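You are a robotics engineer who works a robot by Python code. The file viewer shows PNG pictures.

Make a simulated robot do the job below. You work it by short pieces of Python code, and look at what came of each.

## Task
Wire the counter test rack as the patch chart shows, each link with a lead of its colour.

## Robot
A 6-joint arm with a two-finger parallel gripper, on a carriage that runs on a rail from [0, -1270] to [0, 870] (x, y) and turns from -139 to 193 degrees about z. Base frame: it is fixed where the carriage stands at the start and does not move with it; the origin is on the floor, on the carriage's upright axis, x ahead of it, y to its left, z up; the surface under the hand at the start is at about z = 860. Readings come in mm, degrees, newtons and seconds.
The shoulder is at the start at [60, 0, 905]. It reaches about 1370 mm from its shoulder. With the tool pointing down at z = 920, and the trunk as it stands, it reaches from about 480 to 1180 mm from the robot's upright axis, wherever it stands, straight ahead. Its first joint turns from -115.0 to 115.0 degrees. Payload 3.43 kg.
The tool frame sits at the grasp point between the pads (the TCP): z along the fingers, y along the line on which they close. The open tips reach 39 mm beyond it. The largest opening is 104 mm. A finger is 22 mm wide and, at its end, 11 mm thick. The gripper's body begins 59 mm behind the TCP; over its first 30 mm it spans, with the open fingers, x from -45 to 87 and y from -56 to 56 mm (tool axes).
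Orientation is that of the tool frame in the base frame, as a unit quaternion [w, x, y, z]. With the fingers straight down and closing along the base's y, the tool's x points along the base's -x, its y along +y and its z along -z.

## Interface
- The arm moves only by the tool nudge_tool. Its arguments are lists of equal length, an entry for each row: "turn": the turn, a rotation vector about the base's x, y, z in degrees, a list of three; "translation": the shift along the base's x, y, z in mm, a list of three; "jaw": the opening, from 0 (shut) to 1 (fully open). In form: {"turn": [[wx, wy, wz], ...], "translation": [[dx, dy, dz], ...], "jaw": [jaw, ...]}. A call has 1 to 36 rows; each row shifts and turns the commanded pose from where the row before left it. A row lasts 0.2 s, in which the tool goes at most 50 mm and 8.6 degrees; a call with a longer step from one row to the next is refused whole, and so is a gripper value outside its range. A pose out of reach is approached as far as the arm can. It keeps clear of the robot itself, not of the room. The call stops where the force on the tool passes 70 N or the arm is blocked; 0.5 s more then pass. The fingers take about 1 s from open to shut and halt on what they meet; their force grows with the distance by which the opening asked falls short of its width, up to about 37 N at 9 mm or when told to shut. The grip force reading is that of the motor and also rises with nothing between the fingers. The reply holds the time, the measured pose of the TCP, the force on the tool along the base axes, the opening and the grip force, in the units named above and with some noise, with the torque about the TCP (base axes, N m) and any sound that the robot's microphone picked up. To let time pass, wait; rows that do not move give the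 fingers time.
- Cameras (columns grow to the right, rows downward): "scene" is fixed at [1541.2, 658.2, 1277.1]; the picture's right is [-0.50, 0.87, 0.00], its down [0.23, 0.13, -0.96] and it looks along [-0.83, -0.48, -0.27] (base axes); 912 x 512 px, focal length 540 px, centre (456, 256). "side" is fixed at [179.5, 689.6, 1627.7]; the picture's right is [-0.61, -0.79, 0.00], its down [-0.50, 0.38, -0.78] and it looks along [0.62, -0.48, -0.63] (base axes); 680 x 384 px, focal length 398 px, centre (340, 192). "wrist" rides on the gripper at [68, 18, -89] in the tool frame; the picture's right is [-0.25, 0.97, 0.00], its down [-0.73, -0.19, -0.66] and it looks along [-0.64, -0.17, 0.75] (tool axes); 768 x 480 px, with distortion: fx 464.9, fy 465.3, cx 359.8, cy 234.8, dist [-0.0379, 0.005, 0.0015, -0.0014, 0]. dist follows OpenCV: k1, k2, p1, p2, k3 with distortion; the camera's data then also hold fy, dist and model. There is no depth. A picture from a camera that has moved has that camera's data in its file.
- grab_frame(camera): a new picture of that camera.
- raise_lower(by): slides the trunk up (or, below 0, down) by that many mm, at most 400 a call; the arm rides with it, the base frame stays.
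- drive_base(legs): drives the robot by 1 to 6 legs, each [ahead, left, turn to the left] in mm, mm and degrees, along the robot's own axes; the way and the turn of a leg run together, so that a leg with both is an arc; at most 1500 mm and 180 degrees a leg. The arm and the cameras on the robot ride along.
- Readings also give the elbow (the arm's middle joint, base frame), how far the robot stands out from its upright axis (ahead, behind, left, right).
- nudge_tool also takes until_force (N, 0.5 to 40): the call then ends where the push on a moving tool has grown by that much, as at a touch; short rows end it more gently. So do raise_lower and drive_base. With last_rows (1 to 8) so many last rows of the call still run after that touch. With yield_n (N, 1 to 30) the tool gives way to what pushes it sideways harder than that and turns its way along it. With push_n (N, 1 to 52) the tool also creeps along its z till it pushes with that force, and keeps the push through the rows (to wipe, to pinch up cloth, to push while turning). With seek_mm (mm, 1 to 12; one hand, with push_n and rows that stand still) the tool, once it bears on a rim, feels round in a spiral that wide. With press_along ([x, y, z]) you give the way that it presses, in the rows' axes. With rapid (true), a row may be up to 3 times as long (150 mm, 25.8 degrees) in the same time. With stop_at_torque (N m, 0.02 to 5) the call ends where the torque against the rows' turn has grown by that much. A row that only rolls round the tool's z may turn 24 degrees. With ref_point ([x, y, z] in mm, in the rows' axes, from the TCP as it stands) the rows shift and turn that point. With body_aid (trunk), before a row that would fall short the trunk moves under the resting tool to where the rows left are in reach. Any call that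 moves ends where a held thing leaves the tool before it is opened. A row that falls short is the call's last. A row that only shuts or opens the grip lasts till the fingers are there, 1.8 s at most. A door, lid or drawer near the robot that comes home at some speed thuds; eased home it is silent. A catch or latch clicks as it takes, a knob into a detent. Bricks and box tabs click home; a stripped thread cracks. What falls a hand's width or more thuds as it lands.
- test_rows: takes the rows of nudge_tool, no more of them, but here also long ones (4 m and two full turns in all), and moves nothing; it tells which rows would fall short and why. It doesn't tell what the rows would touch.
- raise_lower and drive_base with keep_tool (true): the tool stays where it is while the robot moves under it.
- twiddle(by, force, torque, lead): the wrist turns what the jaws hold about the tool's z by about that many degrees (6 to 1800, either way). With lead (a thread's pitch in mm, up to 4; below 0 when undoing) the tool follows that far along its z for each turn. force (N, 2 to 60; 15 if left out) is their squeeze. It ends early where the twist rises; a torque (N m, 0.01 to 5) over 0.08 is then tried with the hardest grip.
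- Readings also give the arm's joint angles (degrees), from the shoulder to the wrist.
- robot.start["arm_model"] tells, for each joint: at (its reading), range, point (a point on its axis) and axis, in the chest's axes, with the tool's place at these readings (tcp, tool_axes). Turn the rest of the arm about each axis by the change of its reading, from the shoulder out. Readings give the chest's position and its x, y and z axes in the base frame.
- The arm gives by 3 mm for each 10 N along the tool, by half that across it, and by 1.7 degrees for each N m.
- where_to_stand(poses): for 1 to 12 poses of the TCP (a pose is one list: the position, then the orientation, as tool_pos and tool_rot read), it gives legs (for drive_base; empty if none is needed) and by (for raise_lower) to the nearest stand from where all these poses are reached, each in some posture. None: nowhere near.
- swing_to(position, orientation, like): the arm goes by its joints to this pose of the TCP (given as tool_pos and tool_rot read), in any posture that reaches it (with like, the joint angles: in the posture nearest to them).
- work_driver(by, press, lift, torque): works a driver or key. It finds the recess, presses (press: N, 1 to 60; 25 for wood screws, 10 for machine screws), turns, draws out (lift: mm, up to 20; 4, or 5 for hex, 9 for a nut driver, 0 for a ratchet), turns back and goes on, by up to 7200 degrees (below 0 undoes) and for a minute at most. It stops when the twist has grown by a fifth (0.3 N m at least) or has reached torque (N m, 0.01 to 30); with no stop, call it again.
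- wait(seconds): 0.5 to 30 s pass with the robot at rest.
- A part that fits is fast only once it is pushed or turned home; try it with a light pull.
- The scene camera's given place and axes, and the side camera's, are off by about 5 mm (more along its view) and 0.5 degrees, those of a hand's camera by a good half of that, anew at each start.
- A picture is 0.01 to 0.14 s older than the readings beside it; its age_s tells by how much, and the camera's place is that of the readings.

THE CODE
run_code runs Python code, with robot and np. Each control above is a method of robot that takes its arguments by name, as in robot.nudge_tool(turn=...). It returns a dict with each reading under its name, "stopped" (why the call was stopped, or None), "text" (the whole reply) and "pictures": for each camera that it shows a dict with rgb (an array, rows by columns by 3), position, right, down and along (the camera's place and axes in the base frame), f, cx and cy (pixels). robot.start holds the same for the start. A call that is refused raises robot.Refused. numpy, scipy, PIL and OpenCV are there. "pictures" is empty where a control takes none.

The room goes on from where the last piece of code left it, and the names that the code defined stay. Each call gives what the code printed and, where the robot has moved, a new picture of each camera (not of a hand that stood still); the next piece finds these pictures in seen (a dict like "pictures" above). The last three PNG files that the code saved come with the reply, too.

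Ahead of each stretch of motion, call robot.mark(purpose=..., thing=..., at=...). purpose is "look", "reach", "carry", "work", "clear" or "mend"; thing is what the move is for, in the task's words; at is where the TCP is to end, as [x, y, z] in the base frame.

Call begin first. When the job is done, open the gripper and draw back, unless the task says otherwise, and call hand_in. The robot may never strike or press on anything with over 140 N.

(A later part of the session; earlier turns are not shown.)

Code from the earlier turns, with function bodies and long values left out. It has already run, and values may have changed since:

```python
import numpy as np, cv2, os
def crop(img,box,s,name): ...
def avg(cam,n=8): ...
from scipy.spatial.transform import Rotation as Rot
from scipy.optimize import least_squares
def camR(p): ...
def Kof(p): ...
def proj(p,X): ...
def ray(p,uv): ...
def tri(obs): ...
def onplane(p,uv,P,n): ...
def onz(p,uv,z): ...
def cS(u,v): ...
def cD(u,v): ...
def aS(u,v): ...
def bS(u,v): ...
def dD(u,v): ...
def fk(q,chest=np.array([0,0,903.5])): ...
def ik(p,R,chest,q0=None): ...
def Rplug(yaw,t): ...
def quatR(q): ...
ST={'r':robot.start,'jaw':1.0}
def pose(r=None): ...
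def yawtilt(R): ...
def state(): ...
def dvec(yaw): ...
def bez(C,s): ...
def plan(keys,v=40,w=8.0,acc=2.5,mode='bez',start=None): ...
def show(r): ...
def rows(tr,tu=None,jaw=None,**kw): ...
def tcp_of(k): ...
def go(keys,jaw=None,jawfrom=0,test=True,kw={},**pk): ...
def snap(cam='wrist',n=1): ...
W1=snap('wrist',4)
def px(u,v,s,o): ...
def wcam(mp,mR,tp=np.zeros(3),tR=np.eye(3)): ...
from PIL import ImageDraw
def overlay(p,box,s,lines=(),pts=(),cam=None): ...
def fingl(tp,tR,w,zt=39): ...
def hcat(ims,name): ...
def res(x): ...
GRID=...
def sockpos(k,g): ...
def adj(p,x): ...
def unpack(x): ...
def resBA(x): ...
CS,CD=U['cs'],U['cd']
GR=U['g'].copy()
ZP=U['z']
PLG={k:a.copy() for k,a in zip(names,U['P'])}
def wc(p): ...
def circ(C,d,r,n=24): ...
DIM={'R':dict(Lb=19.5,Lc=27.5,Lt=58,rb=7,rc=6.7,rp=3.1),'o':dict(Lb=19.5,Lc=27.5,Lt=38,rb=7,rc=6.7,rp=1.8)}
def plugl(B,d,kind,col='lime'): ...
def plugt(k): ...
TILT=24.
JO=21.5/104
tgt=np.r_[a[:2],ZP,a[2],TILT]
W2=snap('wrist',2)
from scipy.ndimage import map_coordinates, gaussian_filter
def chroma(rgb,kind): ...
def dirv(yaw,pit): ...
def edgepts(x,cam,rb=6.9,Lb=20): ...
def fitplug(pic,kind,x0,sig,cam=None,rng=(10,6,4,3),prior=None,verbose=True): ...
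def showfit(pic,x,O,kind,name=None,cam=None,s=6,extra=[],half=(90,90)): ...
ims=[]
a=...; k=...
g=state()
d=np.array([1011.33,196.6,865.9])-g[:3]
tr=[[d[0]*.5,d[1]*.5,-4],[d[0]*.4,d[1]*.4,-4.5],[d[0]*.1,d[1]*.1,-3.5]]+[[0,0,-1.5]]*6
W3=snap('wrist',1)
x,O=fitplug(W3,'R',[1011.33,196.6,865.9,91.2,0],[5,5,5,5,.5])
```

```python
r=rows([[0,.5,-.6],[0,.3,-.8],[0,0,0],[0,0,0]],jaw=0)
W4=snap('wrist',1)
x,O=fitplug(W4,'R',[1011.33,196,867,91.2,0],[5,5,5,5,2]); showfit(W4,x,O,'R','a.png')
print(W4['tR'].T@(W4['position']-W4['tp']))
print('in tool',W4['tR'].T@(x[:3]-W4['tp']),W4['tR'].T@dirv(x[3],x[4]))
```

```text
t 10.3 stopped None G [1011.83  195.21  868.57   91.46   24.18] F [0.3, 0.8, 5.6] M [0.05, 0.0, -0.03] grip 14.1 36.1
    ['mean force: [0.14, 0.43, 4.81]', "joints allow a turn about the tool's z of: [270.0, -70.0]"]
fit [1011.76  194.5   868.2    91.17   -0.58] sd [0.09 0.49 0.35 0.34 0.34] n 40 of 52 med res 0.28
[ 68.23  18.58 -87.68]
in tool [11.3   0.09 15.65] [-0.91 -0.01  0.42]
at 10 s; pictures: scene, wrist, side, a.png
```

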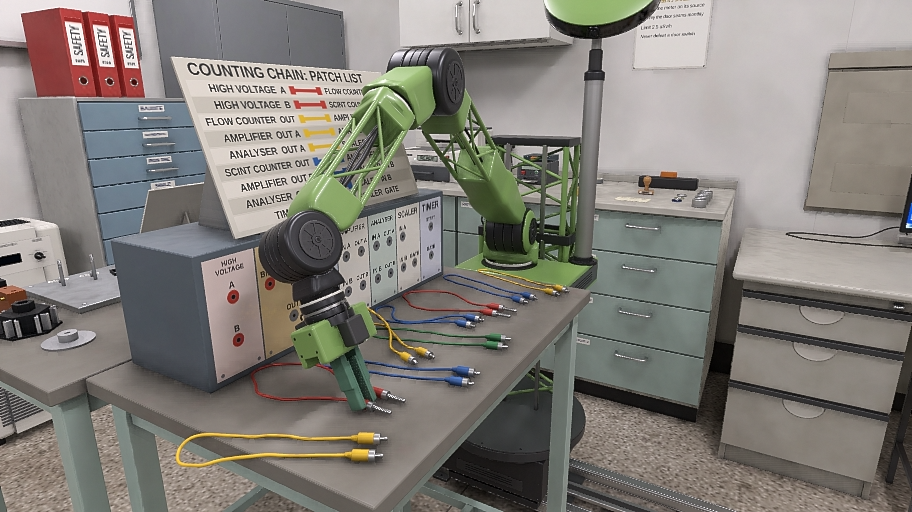

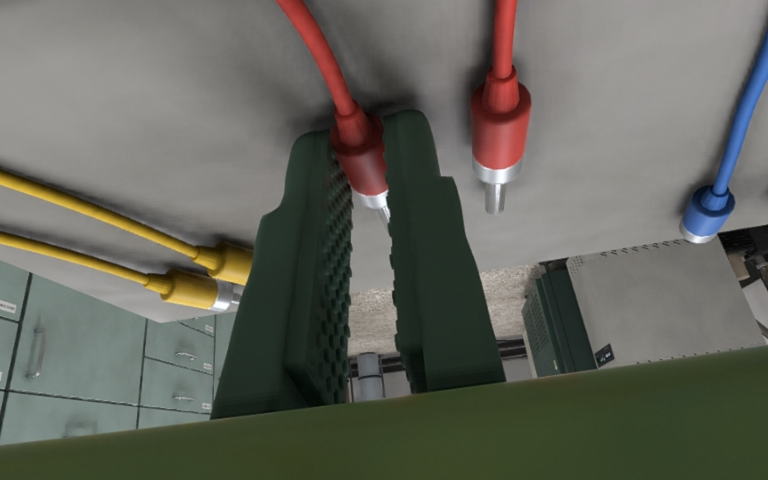

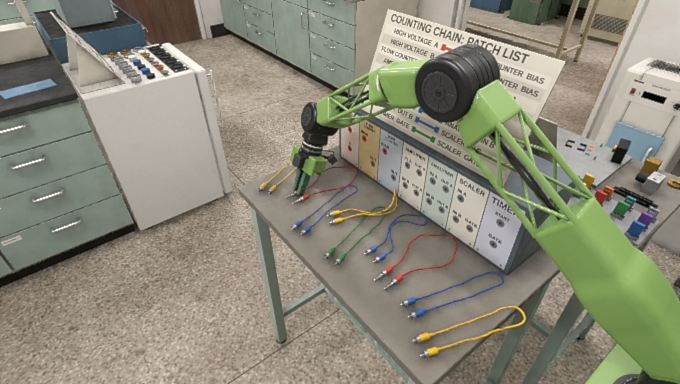

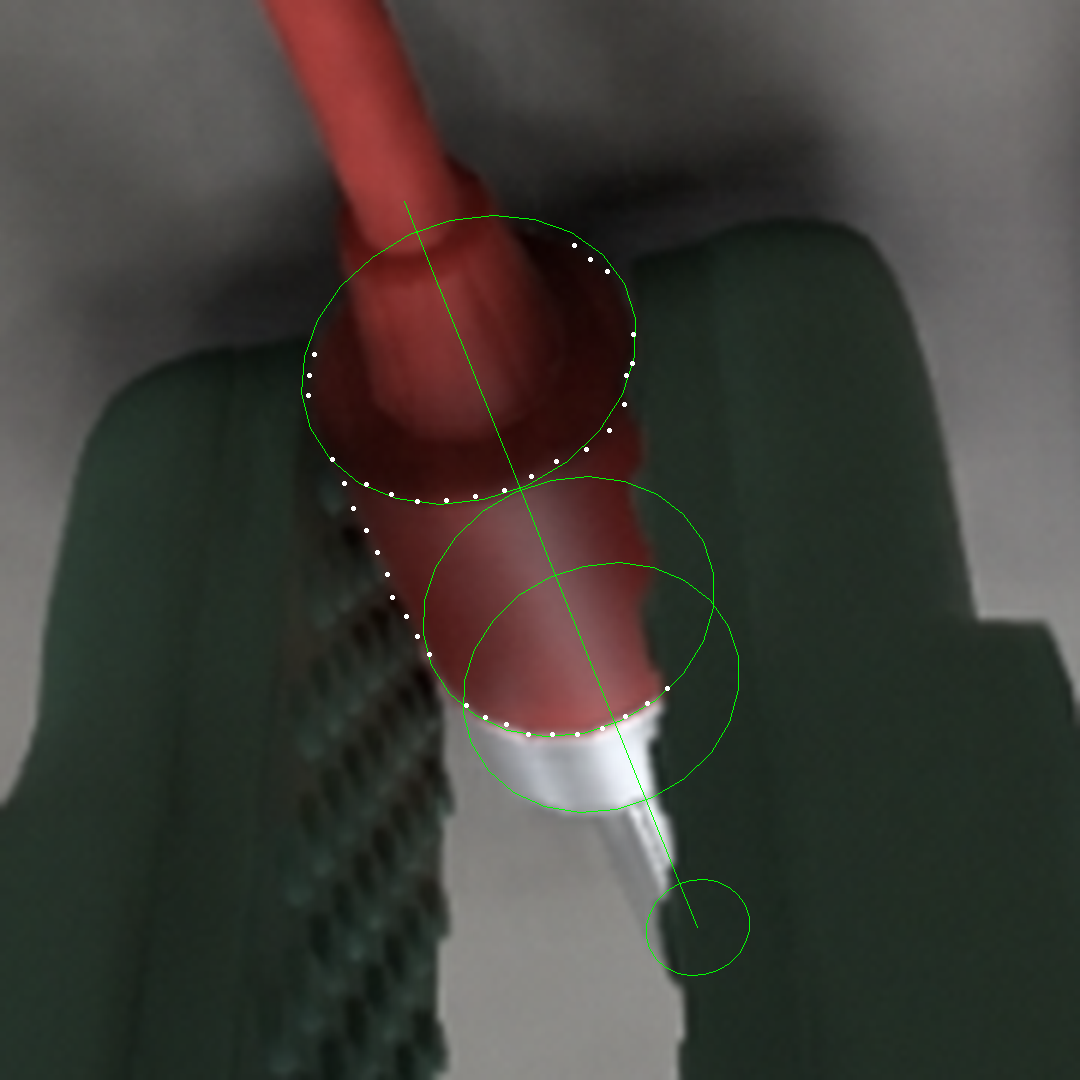

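```python
def SP(k): return sockpos(k,GR)
def carry(k,kind,so=14,zmid=None,ymid=None,dx=0):
    g=state(); s_=SP(k); L=DIM['R' if kind=='R' else 'o']['Lt']
    e=np.r_[s_[0]+dx,s_[1]+L+so,s_[2],-90,TILT]
    zm=zmid or max(s_[2]+35,1000); ym=ymid or max((g[1]+e[1])/2+50,170)
    return [np.r_[g[0],g[1],g[2]+.75*(zm-g[2]),g[3]-.05*(g[3]+90),g[4]],np.r_[(g[0]+e[0])/2,ym,zm+20,(g[3]-90)/2,TILT],np.r_[e[0],e[1]+55,e[2]+12,-90,TILT],e]
ks=carry('SB','R'); print(np.array(ks))
robot.mark(purpose='carry',thing='red plug to SCINT COUNTER BIAS',at=tcp_of(ks[-1]))
r=go(ks)
W5=snap('wrist',2); print(W5['tR'].T@(W5['position']-W5['tp']))
crop(W5['rgb'],(0,0,768,480),2,'a.png')
```

```text
[[1011.83  195.21  988.87   82.39   24.18]
 [ 942.78  176.15 1048.97    0.73   24.  ]
 [ 873.73  112.09 1005.97  -90.     24.  ]
 [ 873.73   57.09  993.97  -90.     24.  ]]
26 rows; test: every row is in reach
t 16.0 stopped None G [874.51  58.78 993.68 -90.27  23.91] F [-0.5, 0.0, 0.1] M [-0.03, 0.03, 0.01] grip 14.1 37.0
    ["joints allow a turn about the tool's z of: [50.0, -280.0]"]
[ 68.78  17.52 -88.36]
at 16 s; pictures: scene, wrist, side, a.png
```

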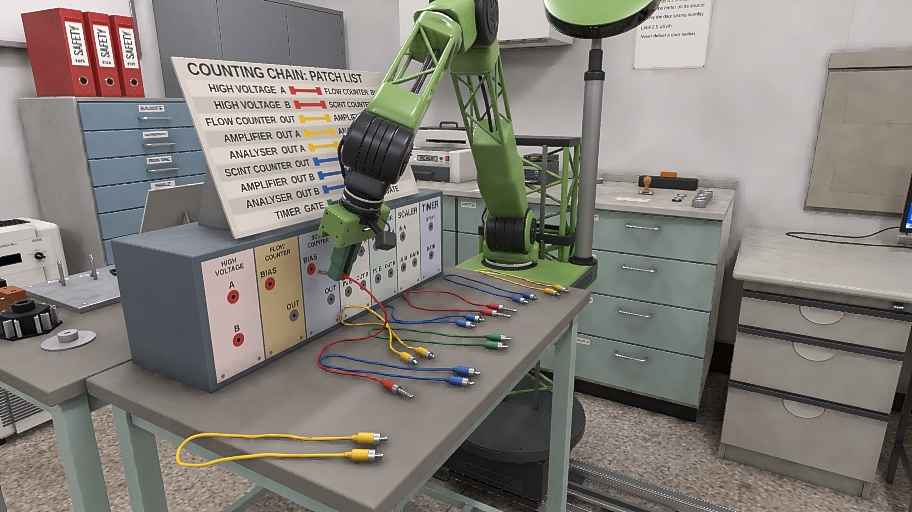

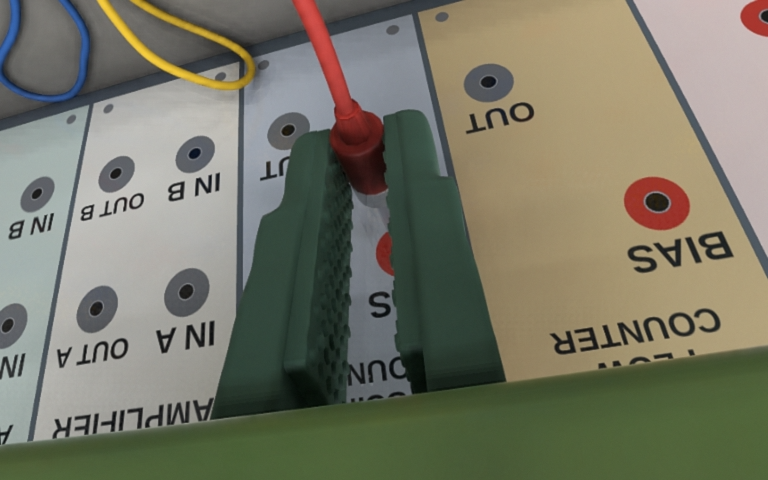

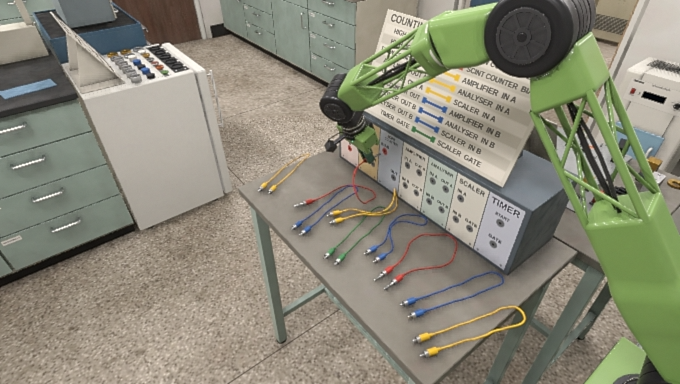

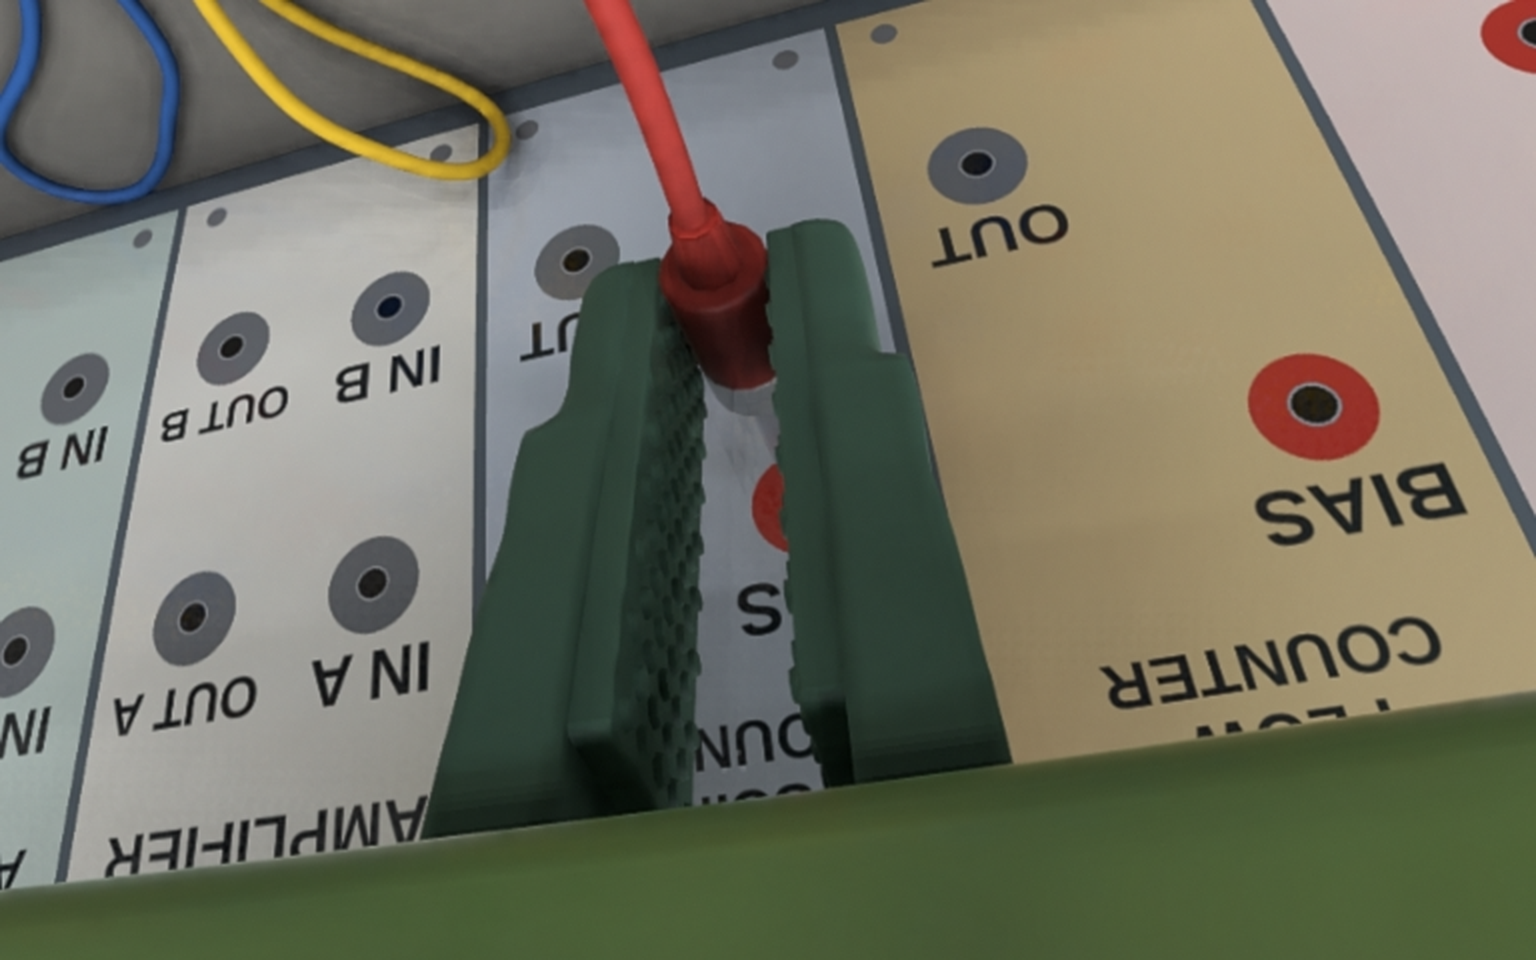

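```python
GR[3]=0; GR[4:7]=[92.2,22.05,70.15]
def ringpts(C,r,n=28):
    t=np.linspace(0,2*np.pi,n,endpoint=False); N=np.c_[np.cos(t),0*t,np.sin(t)]; return C+r*N,N
def camx(cam,x,C):
    # move the world by x (shift, turn about C) = move the camera the other way
    Rr=Rot.from_rotvec(np.radians(x[3:6])).as_matrix(); M=camR(cam)@Rr
    q=dict(cam); q.update(position=Rr.T@(cam['position']-C-x[:3])+C,right=M[0],down=M[1],along=M[2]); return q
RD=11.
def fitpanel(pic,k0,skip=(),x0=None,rng=(12,7,4,2.5),rsig=.5,verbose=True,free=False):
    cam0=wc(pic); C=SP(k0); rgb=np.asarray(pic['rgb'],float); im=[gaussian_filter(np.log(rgb[...,i]+25),.6) for i in range(3)]
    dark=(rgb[...,1]>rgb[...,0]*1.25)&(rgb[...,1]>rgb[...,2]*1.08)
    blu=(rgb[...,2]>rgb[...,0]*1.6); yel=(rgb[...,0]>rgb[...,2]*2.3)&(rgb[...,1]>rgb[...,2]*1.9)
    bad=cv2.dilate((dark|blu|yel).astype(np.uint8),np.ones((5,5)))>0
    x=np.zeros(7) if x0 is None else np.r_[x0[:6],0]
    for Rg in rng:
        cam=camx(cam0,x,C); A=[];O=[];Nn=[];K=[];NN=[]
        for k in GRID:
            if k in skip: continue
            P,N=ringpts(SP(k),RD+x[6])
            if ((P-cam['position'])@cam['along']).min()<40: continue
            cc=(SP(k)-cam['position'])@camR(cam).T
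            if abs(cc[0]/cc[2])>1.1: continue
            uv=proj(cam,P); tg=np.cross(N,[0,1,0]); t2=proj(cam,P+.2*tg)-uv; n=np.c_[t2[:,1],-t2[:,0]]; n/=np.linalg.norm(n,axis=1)[:,None]; n*=np.sign(np.sum(n*(proj(cam,P+.2*N)-uv),1))[:,None]
            ss=np.arange(-Rg,Rg+.01,.25); Q=uv[:,None]+ss[None,:,None]*n[:,None]
            sm=lambda I,o:map_coordinates(I,[Q[...,1]+o*n[:,None,1],Q[...,0]+o*n[:,None,0]],order=1,mode='nearest')
            g=(sm(rgb[...,1],1)-sm(rgb[...,1],-1))*(1-.3*(ss/Rg)**2); i=g.argmax(1); gm=g.max(1); o=uv+ss[i][:,None]*n
            ok=(gm>12)&(i>0)&(i<len(ss)-1)&(o[:,0]>3)&(o[:,0]<764)&(o[:,1]>3)&(o[:,1]<470)
            oi=np.clip(o.round().astype(int),0,[767,479]); ok&=~bad[oi[:,1],oi[:,0]]
            if ok.sum()>=4: A.append(np.repeat(SP(k)[None],ok.sum(),0));NN.append(N[ok]);O.append(o[ok]);Nn.append(n[ok]);K+=[k]*ok.sum()
        A,NN,O,Nn=map(np.concatenate,(A,NN,O,Nn)); K=np.array(K)
        f=lambda y:np.r_[np.sum((proj(camx(cam0,y,C),A+(RD+y[6])*NN)-O)*Nn,1)/.4,y[:3]/5,y[3:6]/rsig,y[6]/(1 if free else .1)]
        so=least_squares(f,x,loss='cauchy' if Rg<8 else 'soft_l1',f_scale=1.5); x=so.x
    sd=np.sqrt(np.diag(np.linalg.inv(so.jac.T@so.jac))); e=np.abs(so.fun[:-7])*.4
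    if verbose: print('panel',x,'sd',sd[:6],{k:(int((K==k).sum()),float(np.median(e[K==k]).round(2))) for k in dict.fromkeys(K.tolist())})
    return x,camx(cam0,x,C),O
xp,cp,O=fitpanel(W5,'SB',free=True)
def showpanel(pic,cp,O,name,extra=[]):
    im=overlay(pic,(0,0,768,480),2,[(np.r_[ringpts(SP(k),r_)[0],ringpts(SP(k),r_)[0][:1]],'lime') for k in GRID for r_ in(RD,3) if abs(SP(k)[0]-cp['position'][0])<230]+extra,cam=cp); d=ImageDraw.Draw(im)
    for o in O: u=(o+.5)*2; d.ellipse([u[0]-1,u[1]-1,u[0]+1,u[1]+1],fill='white')
    im.save(name)
showpanel(W5,cp,O,'a.png')
g=state(); x,O=fitplug(W5,'R',np.r_[g[:3],g[3],0],[1,1,1,1,1]); showfit(W5,x,O,'R','b.png')
print('in tool',W5['tR'].T@(x[:3]-W5['tp']),W5['tR'].T@dirv(x[3],x[4]))
print('socket',SP('SB')+xp[:3],'tip',x[:3]+58*dirv(x[3],x[4]))
```

```text
panel [ 0.15  0.01  1.21  0.18 -0.06 -0.11 -0.46] sd [0.03 0.04 0.03 0.04 0.01 0.02] {'HVB': (10, 0.19), 'FB': (28, 0.02), 'FO': (28, 0.23), 'SB': (9, 0.24), 'SO': (23, 0.01), 'AIA': (28, 0.01), 'AOA': (28, 0.24), 'AIB': (28, 0.01), 'AOB': (28, 0.13), 'NIA': (16, 0.03), 'NIB': (28, 0.02)}
fit [874.01  57.41 991.21 -88.99   1.16] sd [0.1  0.48 0.35 0.36 0.35] n 32 of 52 med res 0.185
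in tool [10.25 -0.51 18.41] [-0.92  0.02  0.39]
socket [874.21 -14.88 995.05] tip [875.03  -0.57 992.39]
at 16 s; pictures: a.png, b.png
```

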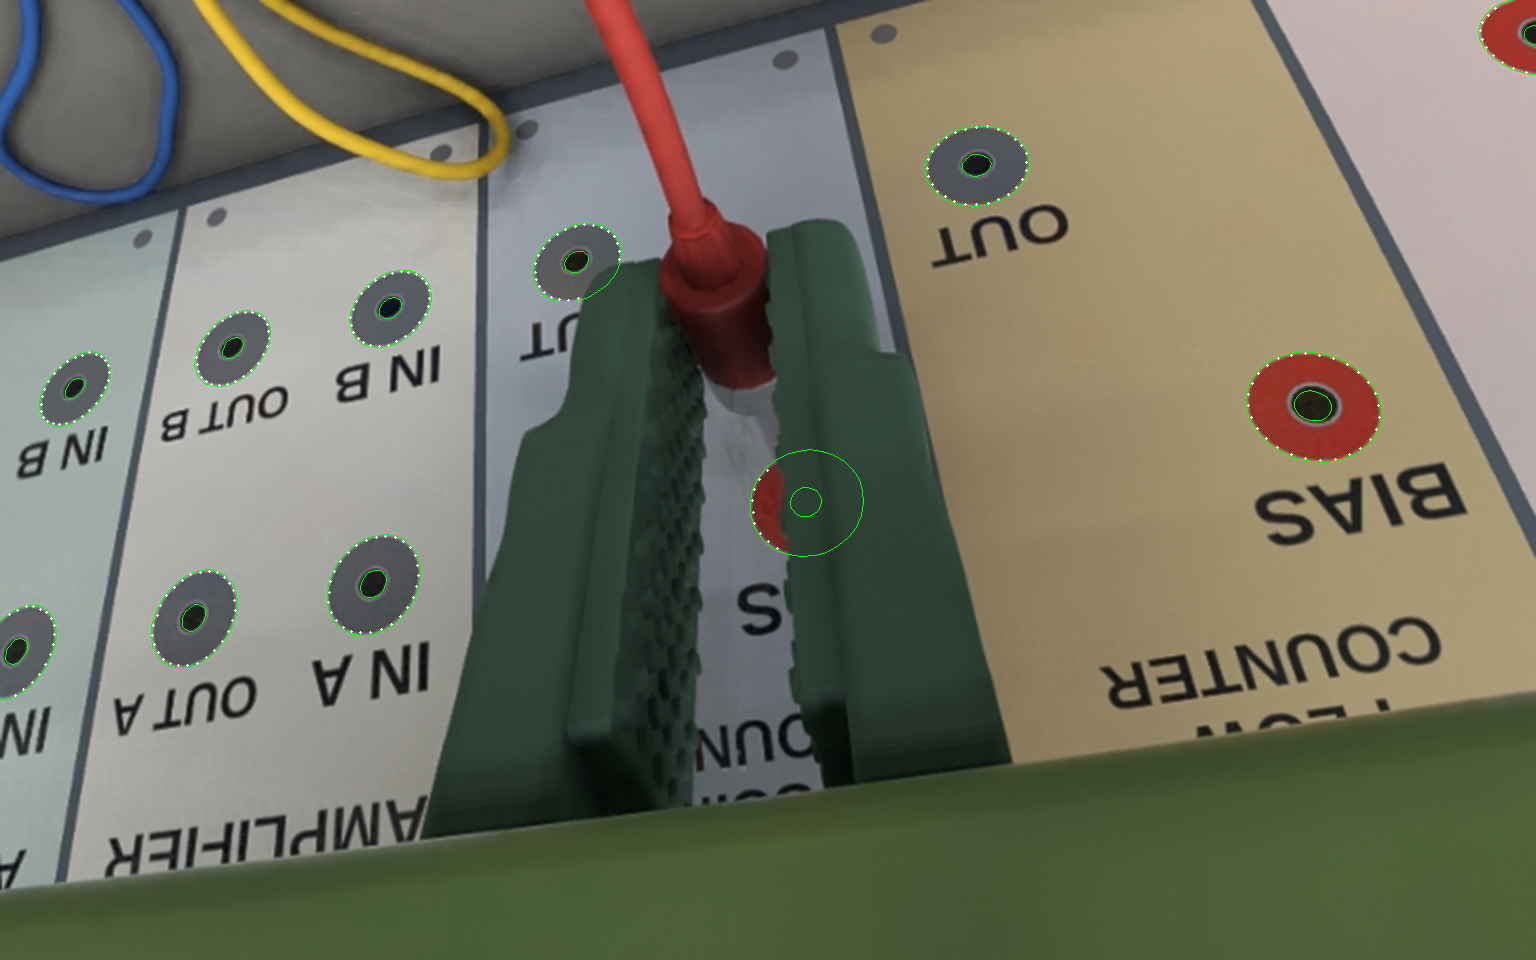

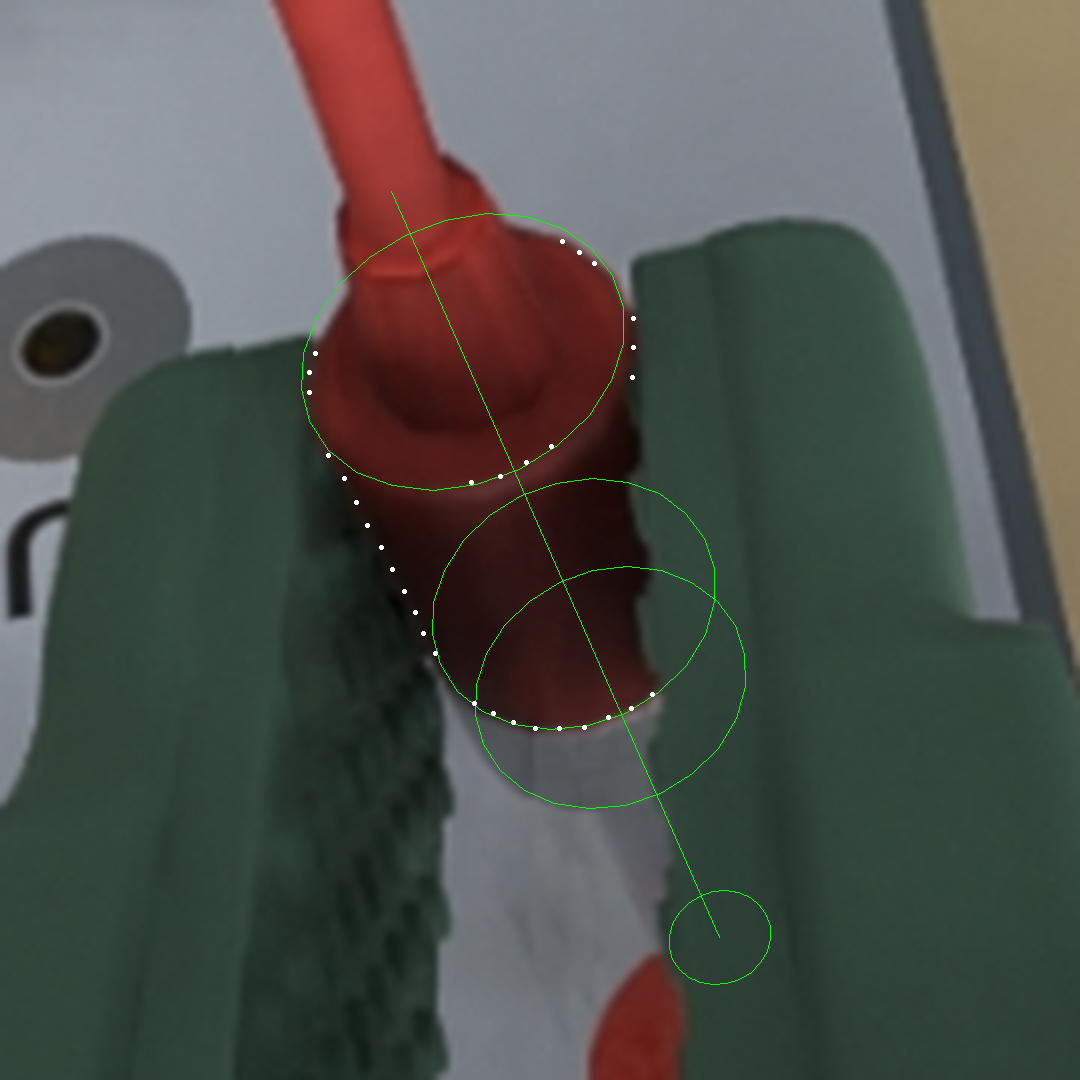

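```python
RD=10.55
HELD=dict(B=np.array([10.7,0,16.6]),t=24.18,kind='R')
def heldpose(pic):
    t=np.radians(HELD['t']); d=pic['tR']@[-np.cos(t),0,np.sin(t)]; B=pic['tp']+pic['tR']@HELD['B']; return B,d
def offs(pic,k,**kw):
    xp,cp,O=fitpanel(pic,k,**kw); B,d=heldpose(pic); L=DIM['R' if HELD['kind']=='R' else 'o']['Lt']
    e=SP(k)+xp[:3]-(B+L*d); nrm=Rot.from_rotvec(np.radians(xp[3:6])).apply([0,-1,0]); rv=np.degrees(np.cross(d,nrm))
    print('tip to socket',e,'turn',rv); pic['pan']=(xp,cp,O); return e,rv,B+L*d
e,rv,tip=offs(W5,'SB')
D=e+[0,3,0]
r=rows(np.outer([.3,.45,.25],D),np.outer([.3,.45,.25],rv),ref_point=(tip-pose()[0]).tolist())
W6=snap('wrist',2); e,rv,tip=offs(W6,'SB'); print(W6['tR'].T@(W6['position']-W6['tp']))
S6=snap('scene',4); crop(S6['rgb'],(280,190,420,310),8,'a.png')
```

```text
panel [ 0.14  0.01  1.21  0.19 -0.06 -0.1  -0.01] sd [0.03 0.04 0.03 0.04 0.01 0.02] {'HVB': (10, 0.01), 'FB': (28, 0.02), 'FO': (28, 0.24), 'SB': (9, 0.24), 'SO': (23, 0.01), 'AIA': (28, 0.01), 'AOA': (28, 0.24), 'AIB': (28, 0.01), 'AOB': (28, 0.13), 'NIA': (16, 0.01), 'NIB': (28, 0.01)}
tip to socket [ -0.05 -15.44   2.64] turn [-0.08 -0.    0.16]
t 17.0 stopped None G [873.8   45.12 995.87 -90.19  24.08] F [-0.3, -0.6, 0.9] M [0.02, -0.01, 0.03] grip 14.1 36.8
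    ["joints allow a turn about the tool's z of: [50.0, -280.0]"]
panel [-0.23  0.76  2.15  0.01 -0.09 -0.06 -0.01] sd [0.03 0.04 0.03 0.04 0.02 0.03] {'FB': (28, 0.23), 'FO': (28, 0.02), 'SB': (11, 0.24), 'SO': (28, 0.01), 'AIA': (28, 0.01), 'AOA': (28, 0.01), 'AIB': (28, 0.02), 'AOB': (28, 0.23), 'NIB': (20, 0.13)}
tip to socket [ 0.21 -1.03  1.21] turn [-0.09  0.    0.13]
[ 67.55  16.75 -87.93]
at 17 s; pictures: scene, wrist, side, a.png
```

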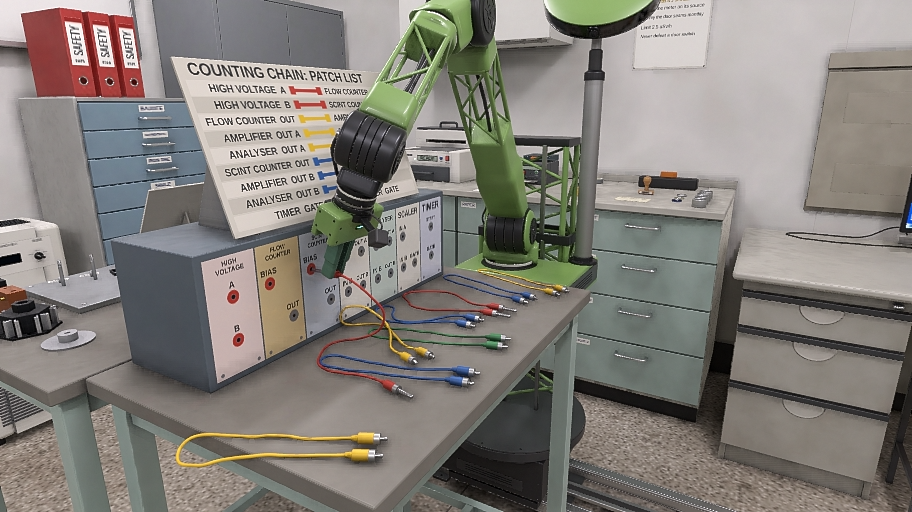

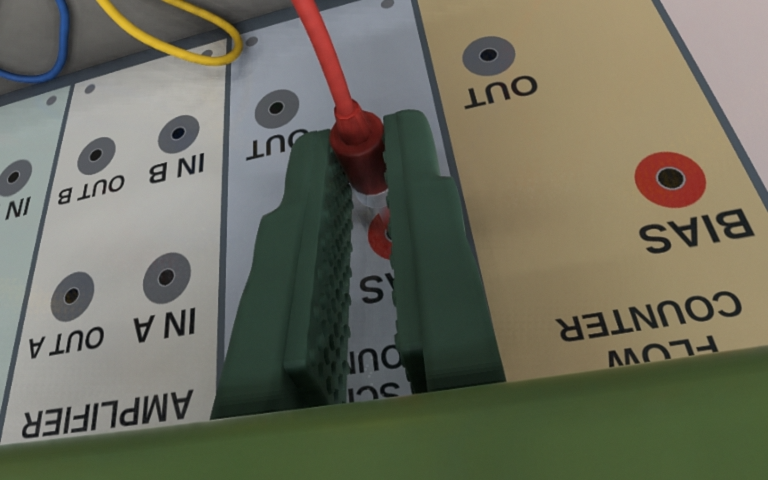

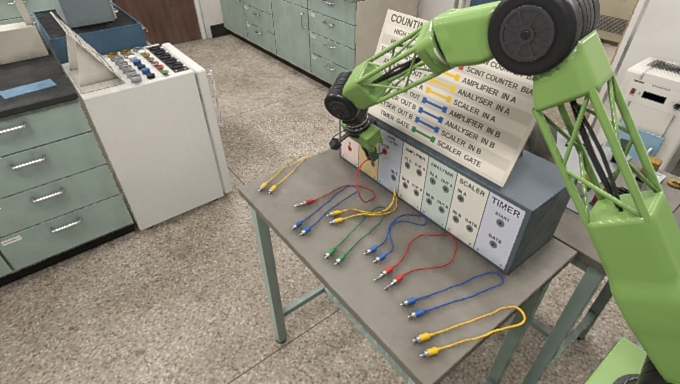

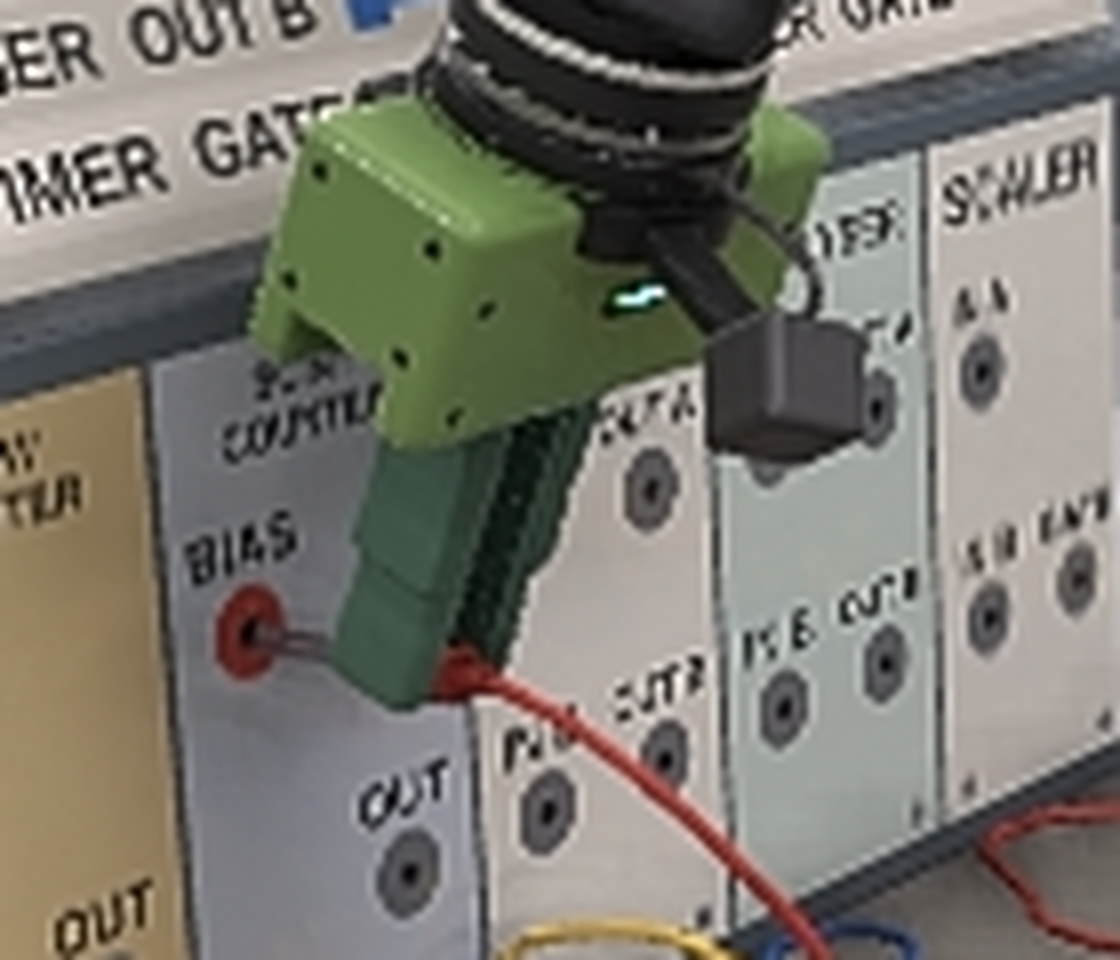

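```python
ST['r']=robot.wait(seconds=.5); show(ST['r'])
W6=snap('wrist',2); e,rv,tip=offs(W6,'SB'); print(W6['tR'].T@(W6['position']-W6['tp']))
S6=snap('scene',6); B,d=heldpose(W6); xp=W6['pan'][0]
hcat([overlay(S6,(300,255,350,285),14,[]),overlay(S6,(300,255,350,285),14,plugl(B-xp[:3],d,'R'),[SP('SB')],cam=CS)],'a.png')
im=W6['rgb'].copy(); W6b=dict(W6); W6b['rgb']=np.clip((im-30)*2,0,255)
hcat([overlay(W6b,(340,170,420,270),9,[]),overlay(W6b,(340,170,420,270),9,plugl(B-xp[:3],d,'R')+[(circ(SP('SB'),[0,1,0],3.6),'cyan')],cam=W6['pan'][1])],'b.png')
```

```text
t 17.5 stopped None G [873.8   45.52 995.87 -90.19  24.08] F [0.1, 0.7, -0.3] M [0.02, 0.0, 0.0] grip 14.1 36.4
    ['mean force: [-0.16, -0.12, -0.22]']
panel [-0.21  0.87  2.11  0.07 -0.08 -0.04 -0.01] sd [0.03 0.04 0.03 0.04 0.02 0.02] {'FB': (28, 0.12), 'FO': (28, 0.24), 'SB': (10, 0.02), 'SO': (28, 0.01), 'AIA': (28, 0.02), 'AOA': (28, 0.03), 'AIB': (28, 0.01), 'AOB': (28, 0.02), 'NIB': (20, 0.03)}
tip to socket [ 0.23 -1.32  1.17] turn [-0.02 -0.    0.14]
[ 67.5   16.75 -87.8 ]
at 17 s; pictures: scene, wrist, side, a.png, b.png
```

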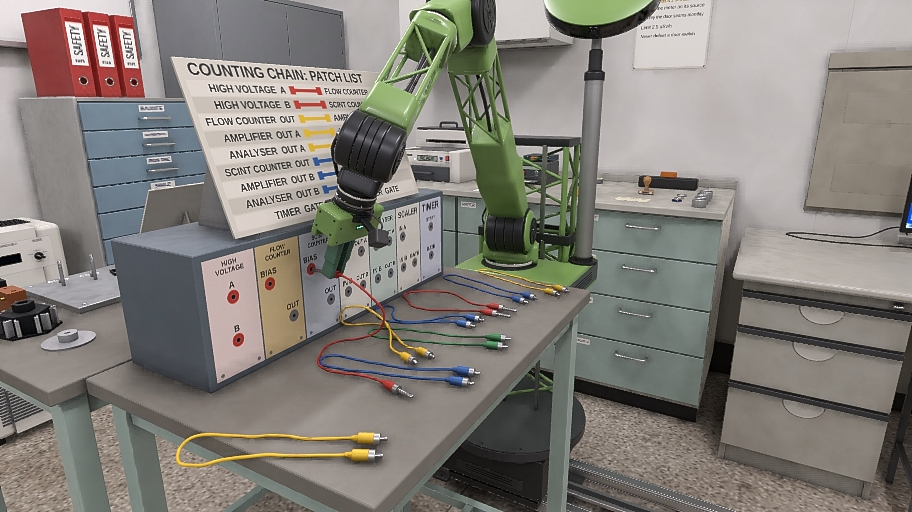

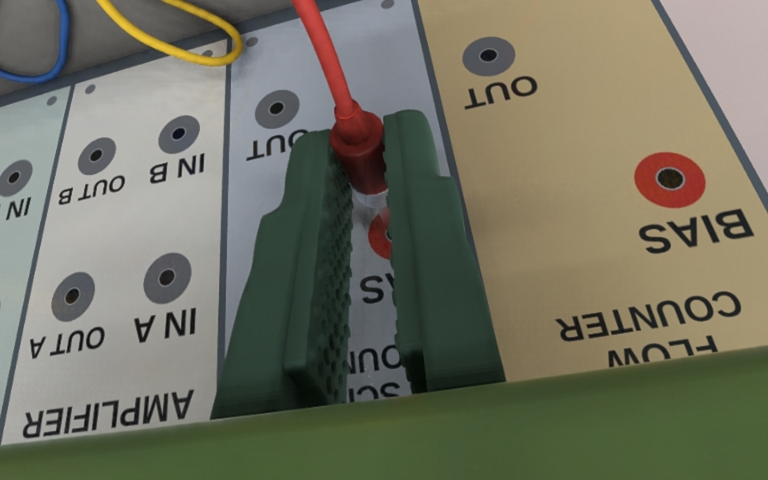

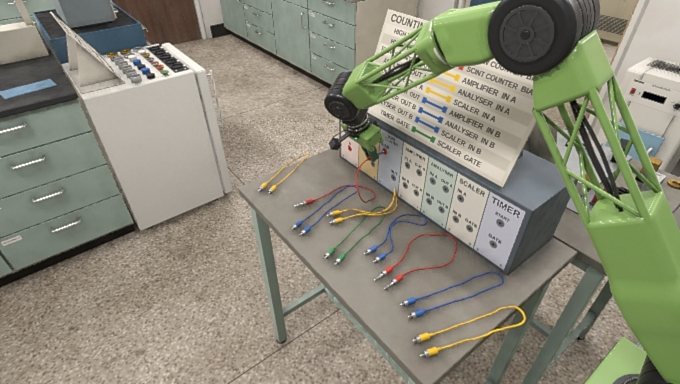

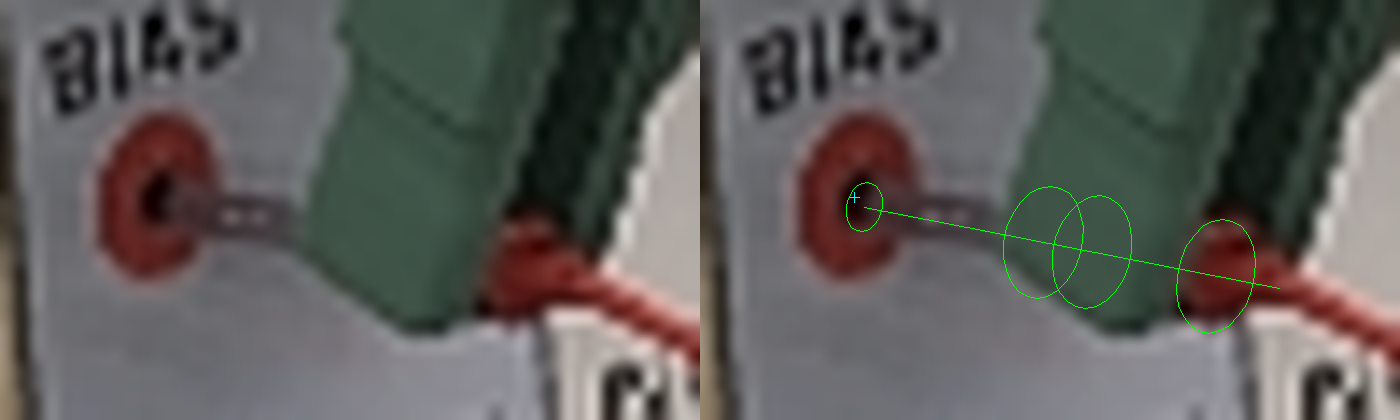

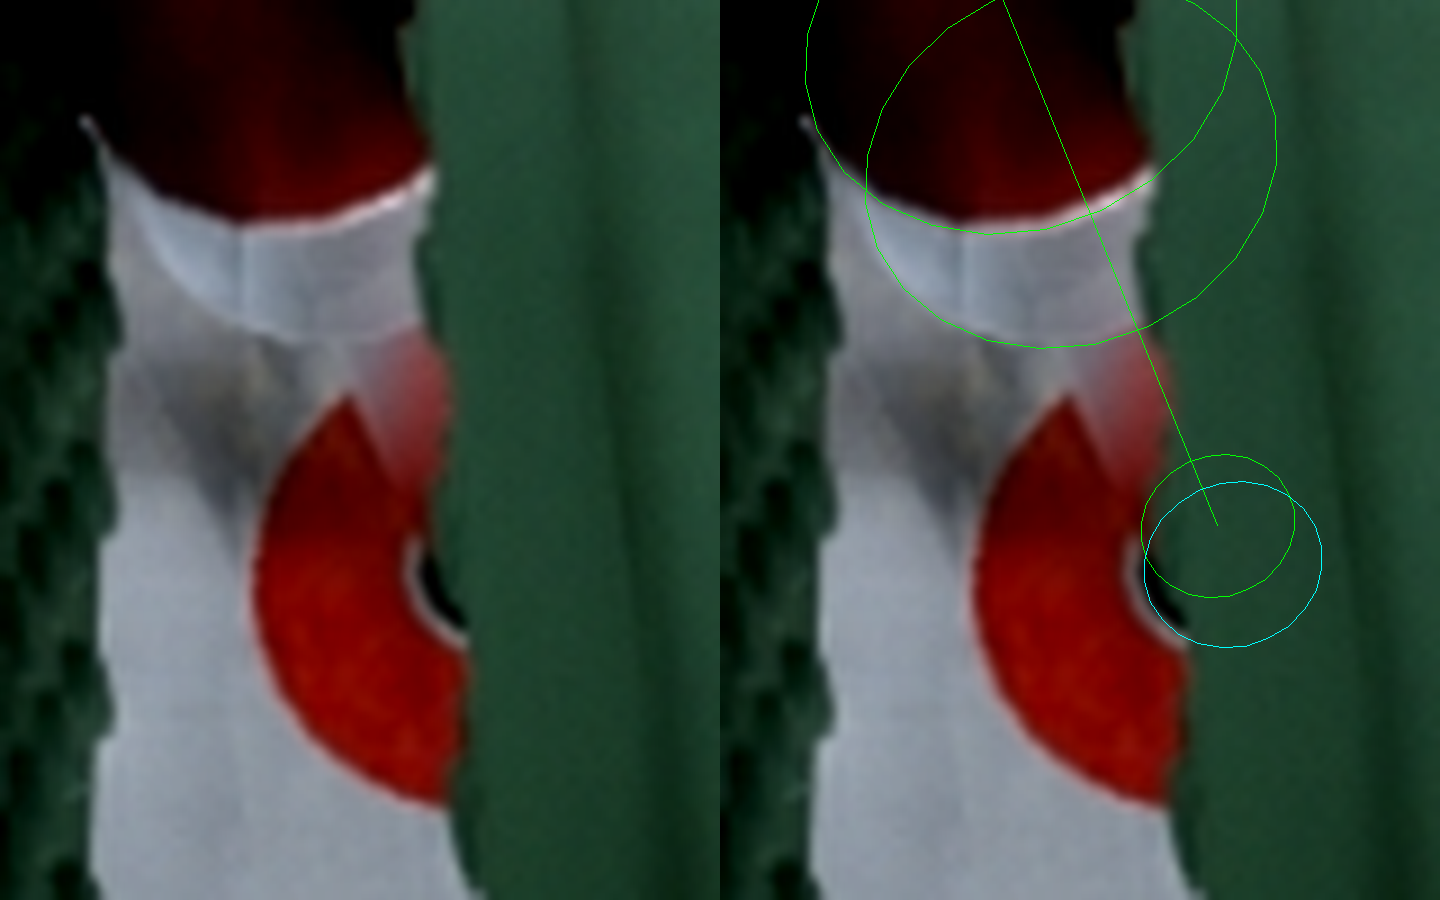

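```python
HELD['B']=np.array([11.45,0.1,15.15]); e,rv,tip=offs(W6,'SB')
robot.mark(purpose='work',thing='red plug into SCINT COUNTER BIAS',at=(pose()[0]+[0,-32,0]).round(1).tolist())
tr=[[e[0],-1,e[2]],[0,-2,0],[0,-2,0]]+[[0,-4,0]]*7+[[0,-2,0]]*2
r=rows(tr,until_force=14)
W7=snap('wrist',2); e,rv,tip=offs(W7,'SB'); print(W7['tR'].T@(W7['position']-W7['tp']))
S7=snap('scene',4); crop(S7['rgb'],(270,190,410,310),8,'a.png')
```

```text
panel [-0.21  0.87  2.11  0.07 -0.08 -0.04 -0.01] sd [0.03 0.04 0.03 0.04 0.02 0.02] {'FB': (28, 0.12), 'FO': (28, 0.24), 'SB': (10, 0.02), 'SO': (28, 0.01), 'AIA': (28, 0.02), 'AOA': (28, 0.03), 'AIB': (28, 0.01), 'AOB': (28, 0.02), 'NIB': (20, 0.03)}
tip to socket [ 0.14 -2.59  0.15] turn [-0.02 -0.    0.14]
t 20.2 stopped None G [873.09  13.88 997.3  -90.11  23.59] F [1.7, 12.9, -0.9] M [0.25, -0.08, 0.07] grip 14.1 36.5
    ["joints allow a turn about the tool's z of: [60.0, -280.0]", 'heard: snap']
panel [-1.02  1.32  2.57  0.09  0.04 -0.17  0.01] sd [0.04 0.03 0.03 0.03 0.02 0.03] {'FB': (28, 0.02), 'FO': (8, 0.24), 'SB': (5, 0.23), 'SO': (28, 0.24), 'AIA': (28, 0.01), 'AOA': (13, 0.01), 'AIB': (28, 0.13), 'AOB': (28, 0.24)}
tip to socket [-0.04 29.5  -0.33] turn [-0.5   0.   -0.06]
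[ 67.54  17.37 -87.56]
at 20 s; pictures: scene, wrist, side, a.png
```

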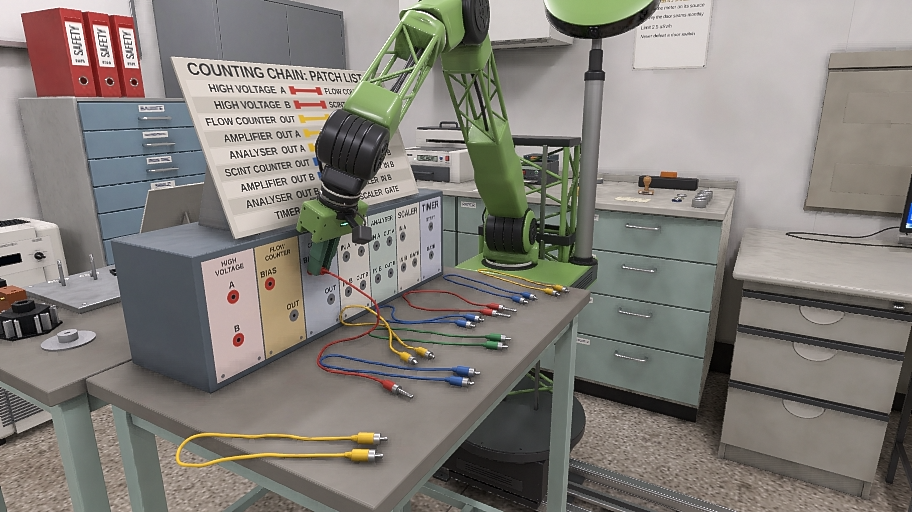

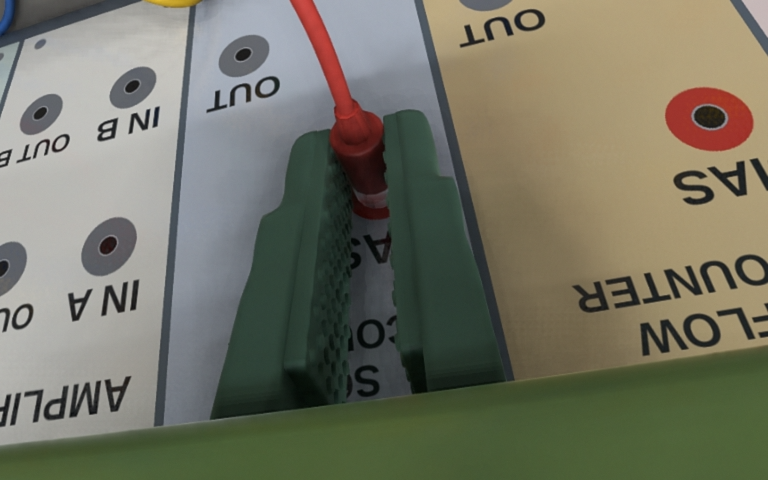

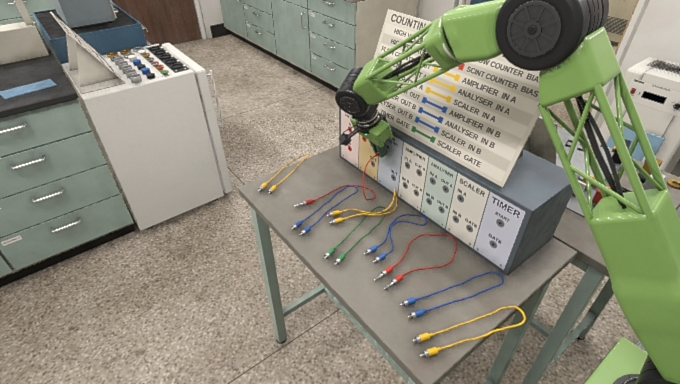

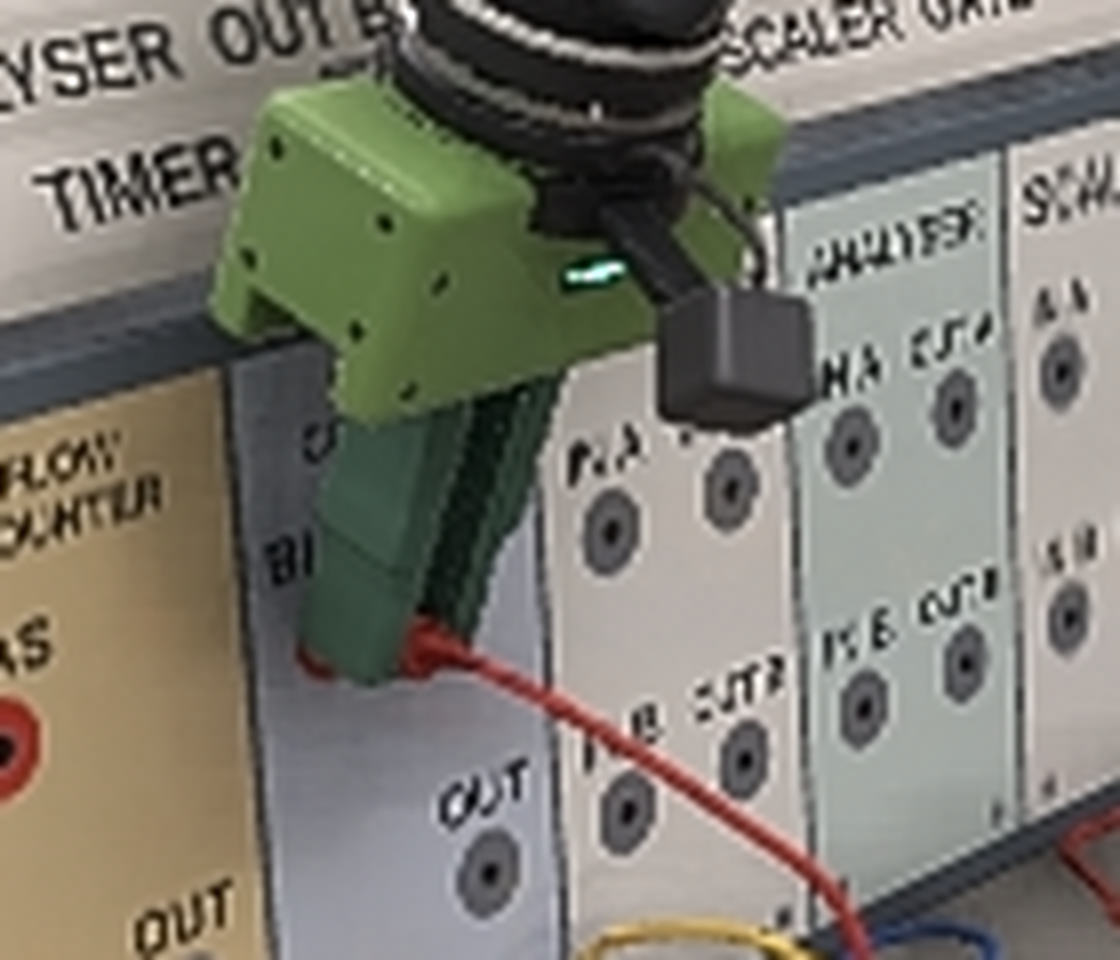

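```python
r=rows([[0,-.75,0],[0,-.75,0],[0,0,0],[0,0,0]])
W8=snap('wrist',2); e,rv,tip=offs(W8,'SB',x0=W7['pan'][0])
hcat([overlay(W7,(320,90,420,230),7),overlay(W8,(320,90,420,230),7)],'a.png')
S8=snap('scene',6); D8=snap('side',6)
hcat([overlay(S8,(300,320,440,420),6,cam=CS),overlay(D8,(280,160,380,230),7,cam=CD)],'b.png')
```

```text
t 21.1 stopped None G [873.11  13.81 997.41 -90.01  23.49] F [2.8, 15.4, -0.9] M [0.27, -0.04, 0.08] grip 14.1 36.7
    ['mean force: [1.59, 15.74, -1.01]', "joints allow a turn about the tool's z of: [60.0, -280.0]"]
panel [-0.95  1.26  2.59  0.04 -0.02 -0.08  0.01] sd [0.04 0.03 0.03 0.03 0.02 0.03] {'FB': (28, 0.02), 'FO': (8, 0.13), 'SB': (5, 0.02), 'SO': (28, 0.23), 'AIA': (28, 0.03), 'AOA': (13, 0.04), 'AIB': (28, 0.03), 'AOB': (28, 0.21)}
tip to socket [-0.09 29.51 -0.32] turn [-0.65  0.   -0.07]
at 21 s; pictures: scene, wrist, side, a.png, b.png
```

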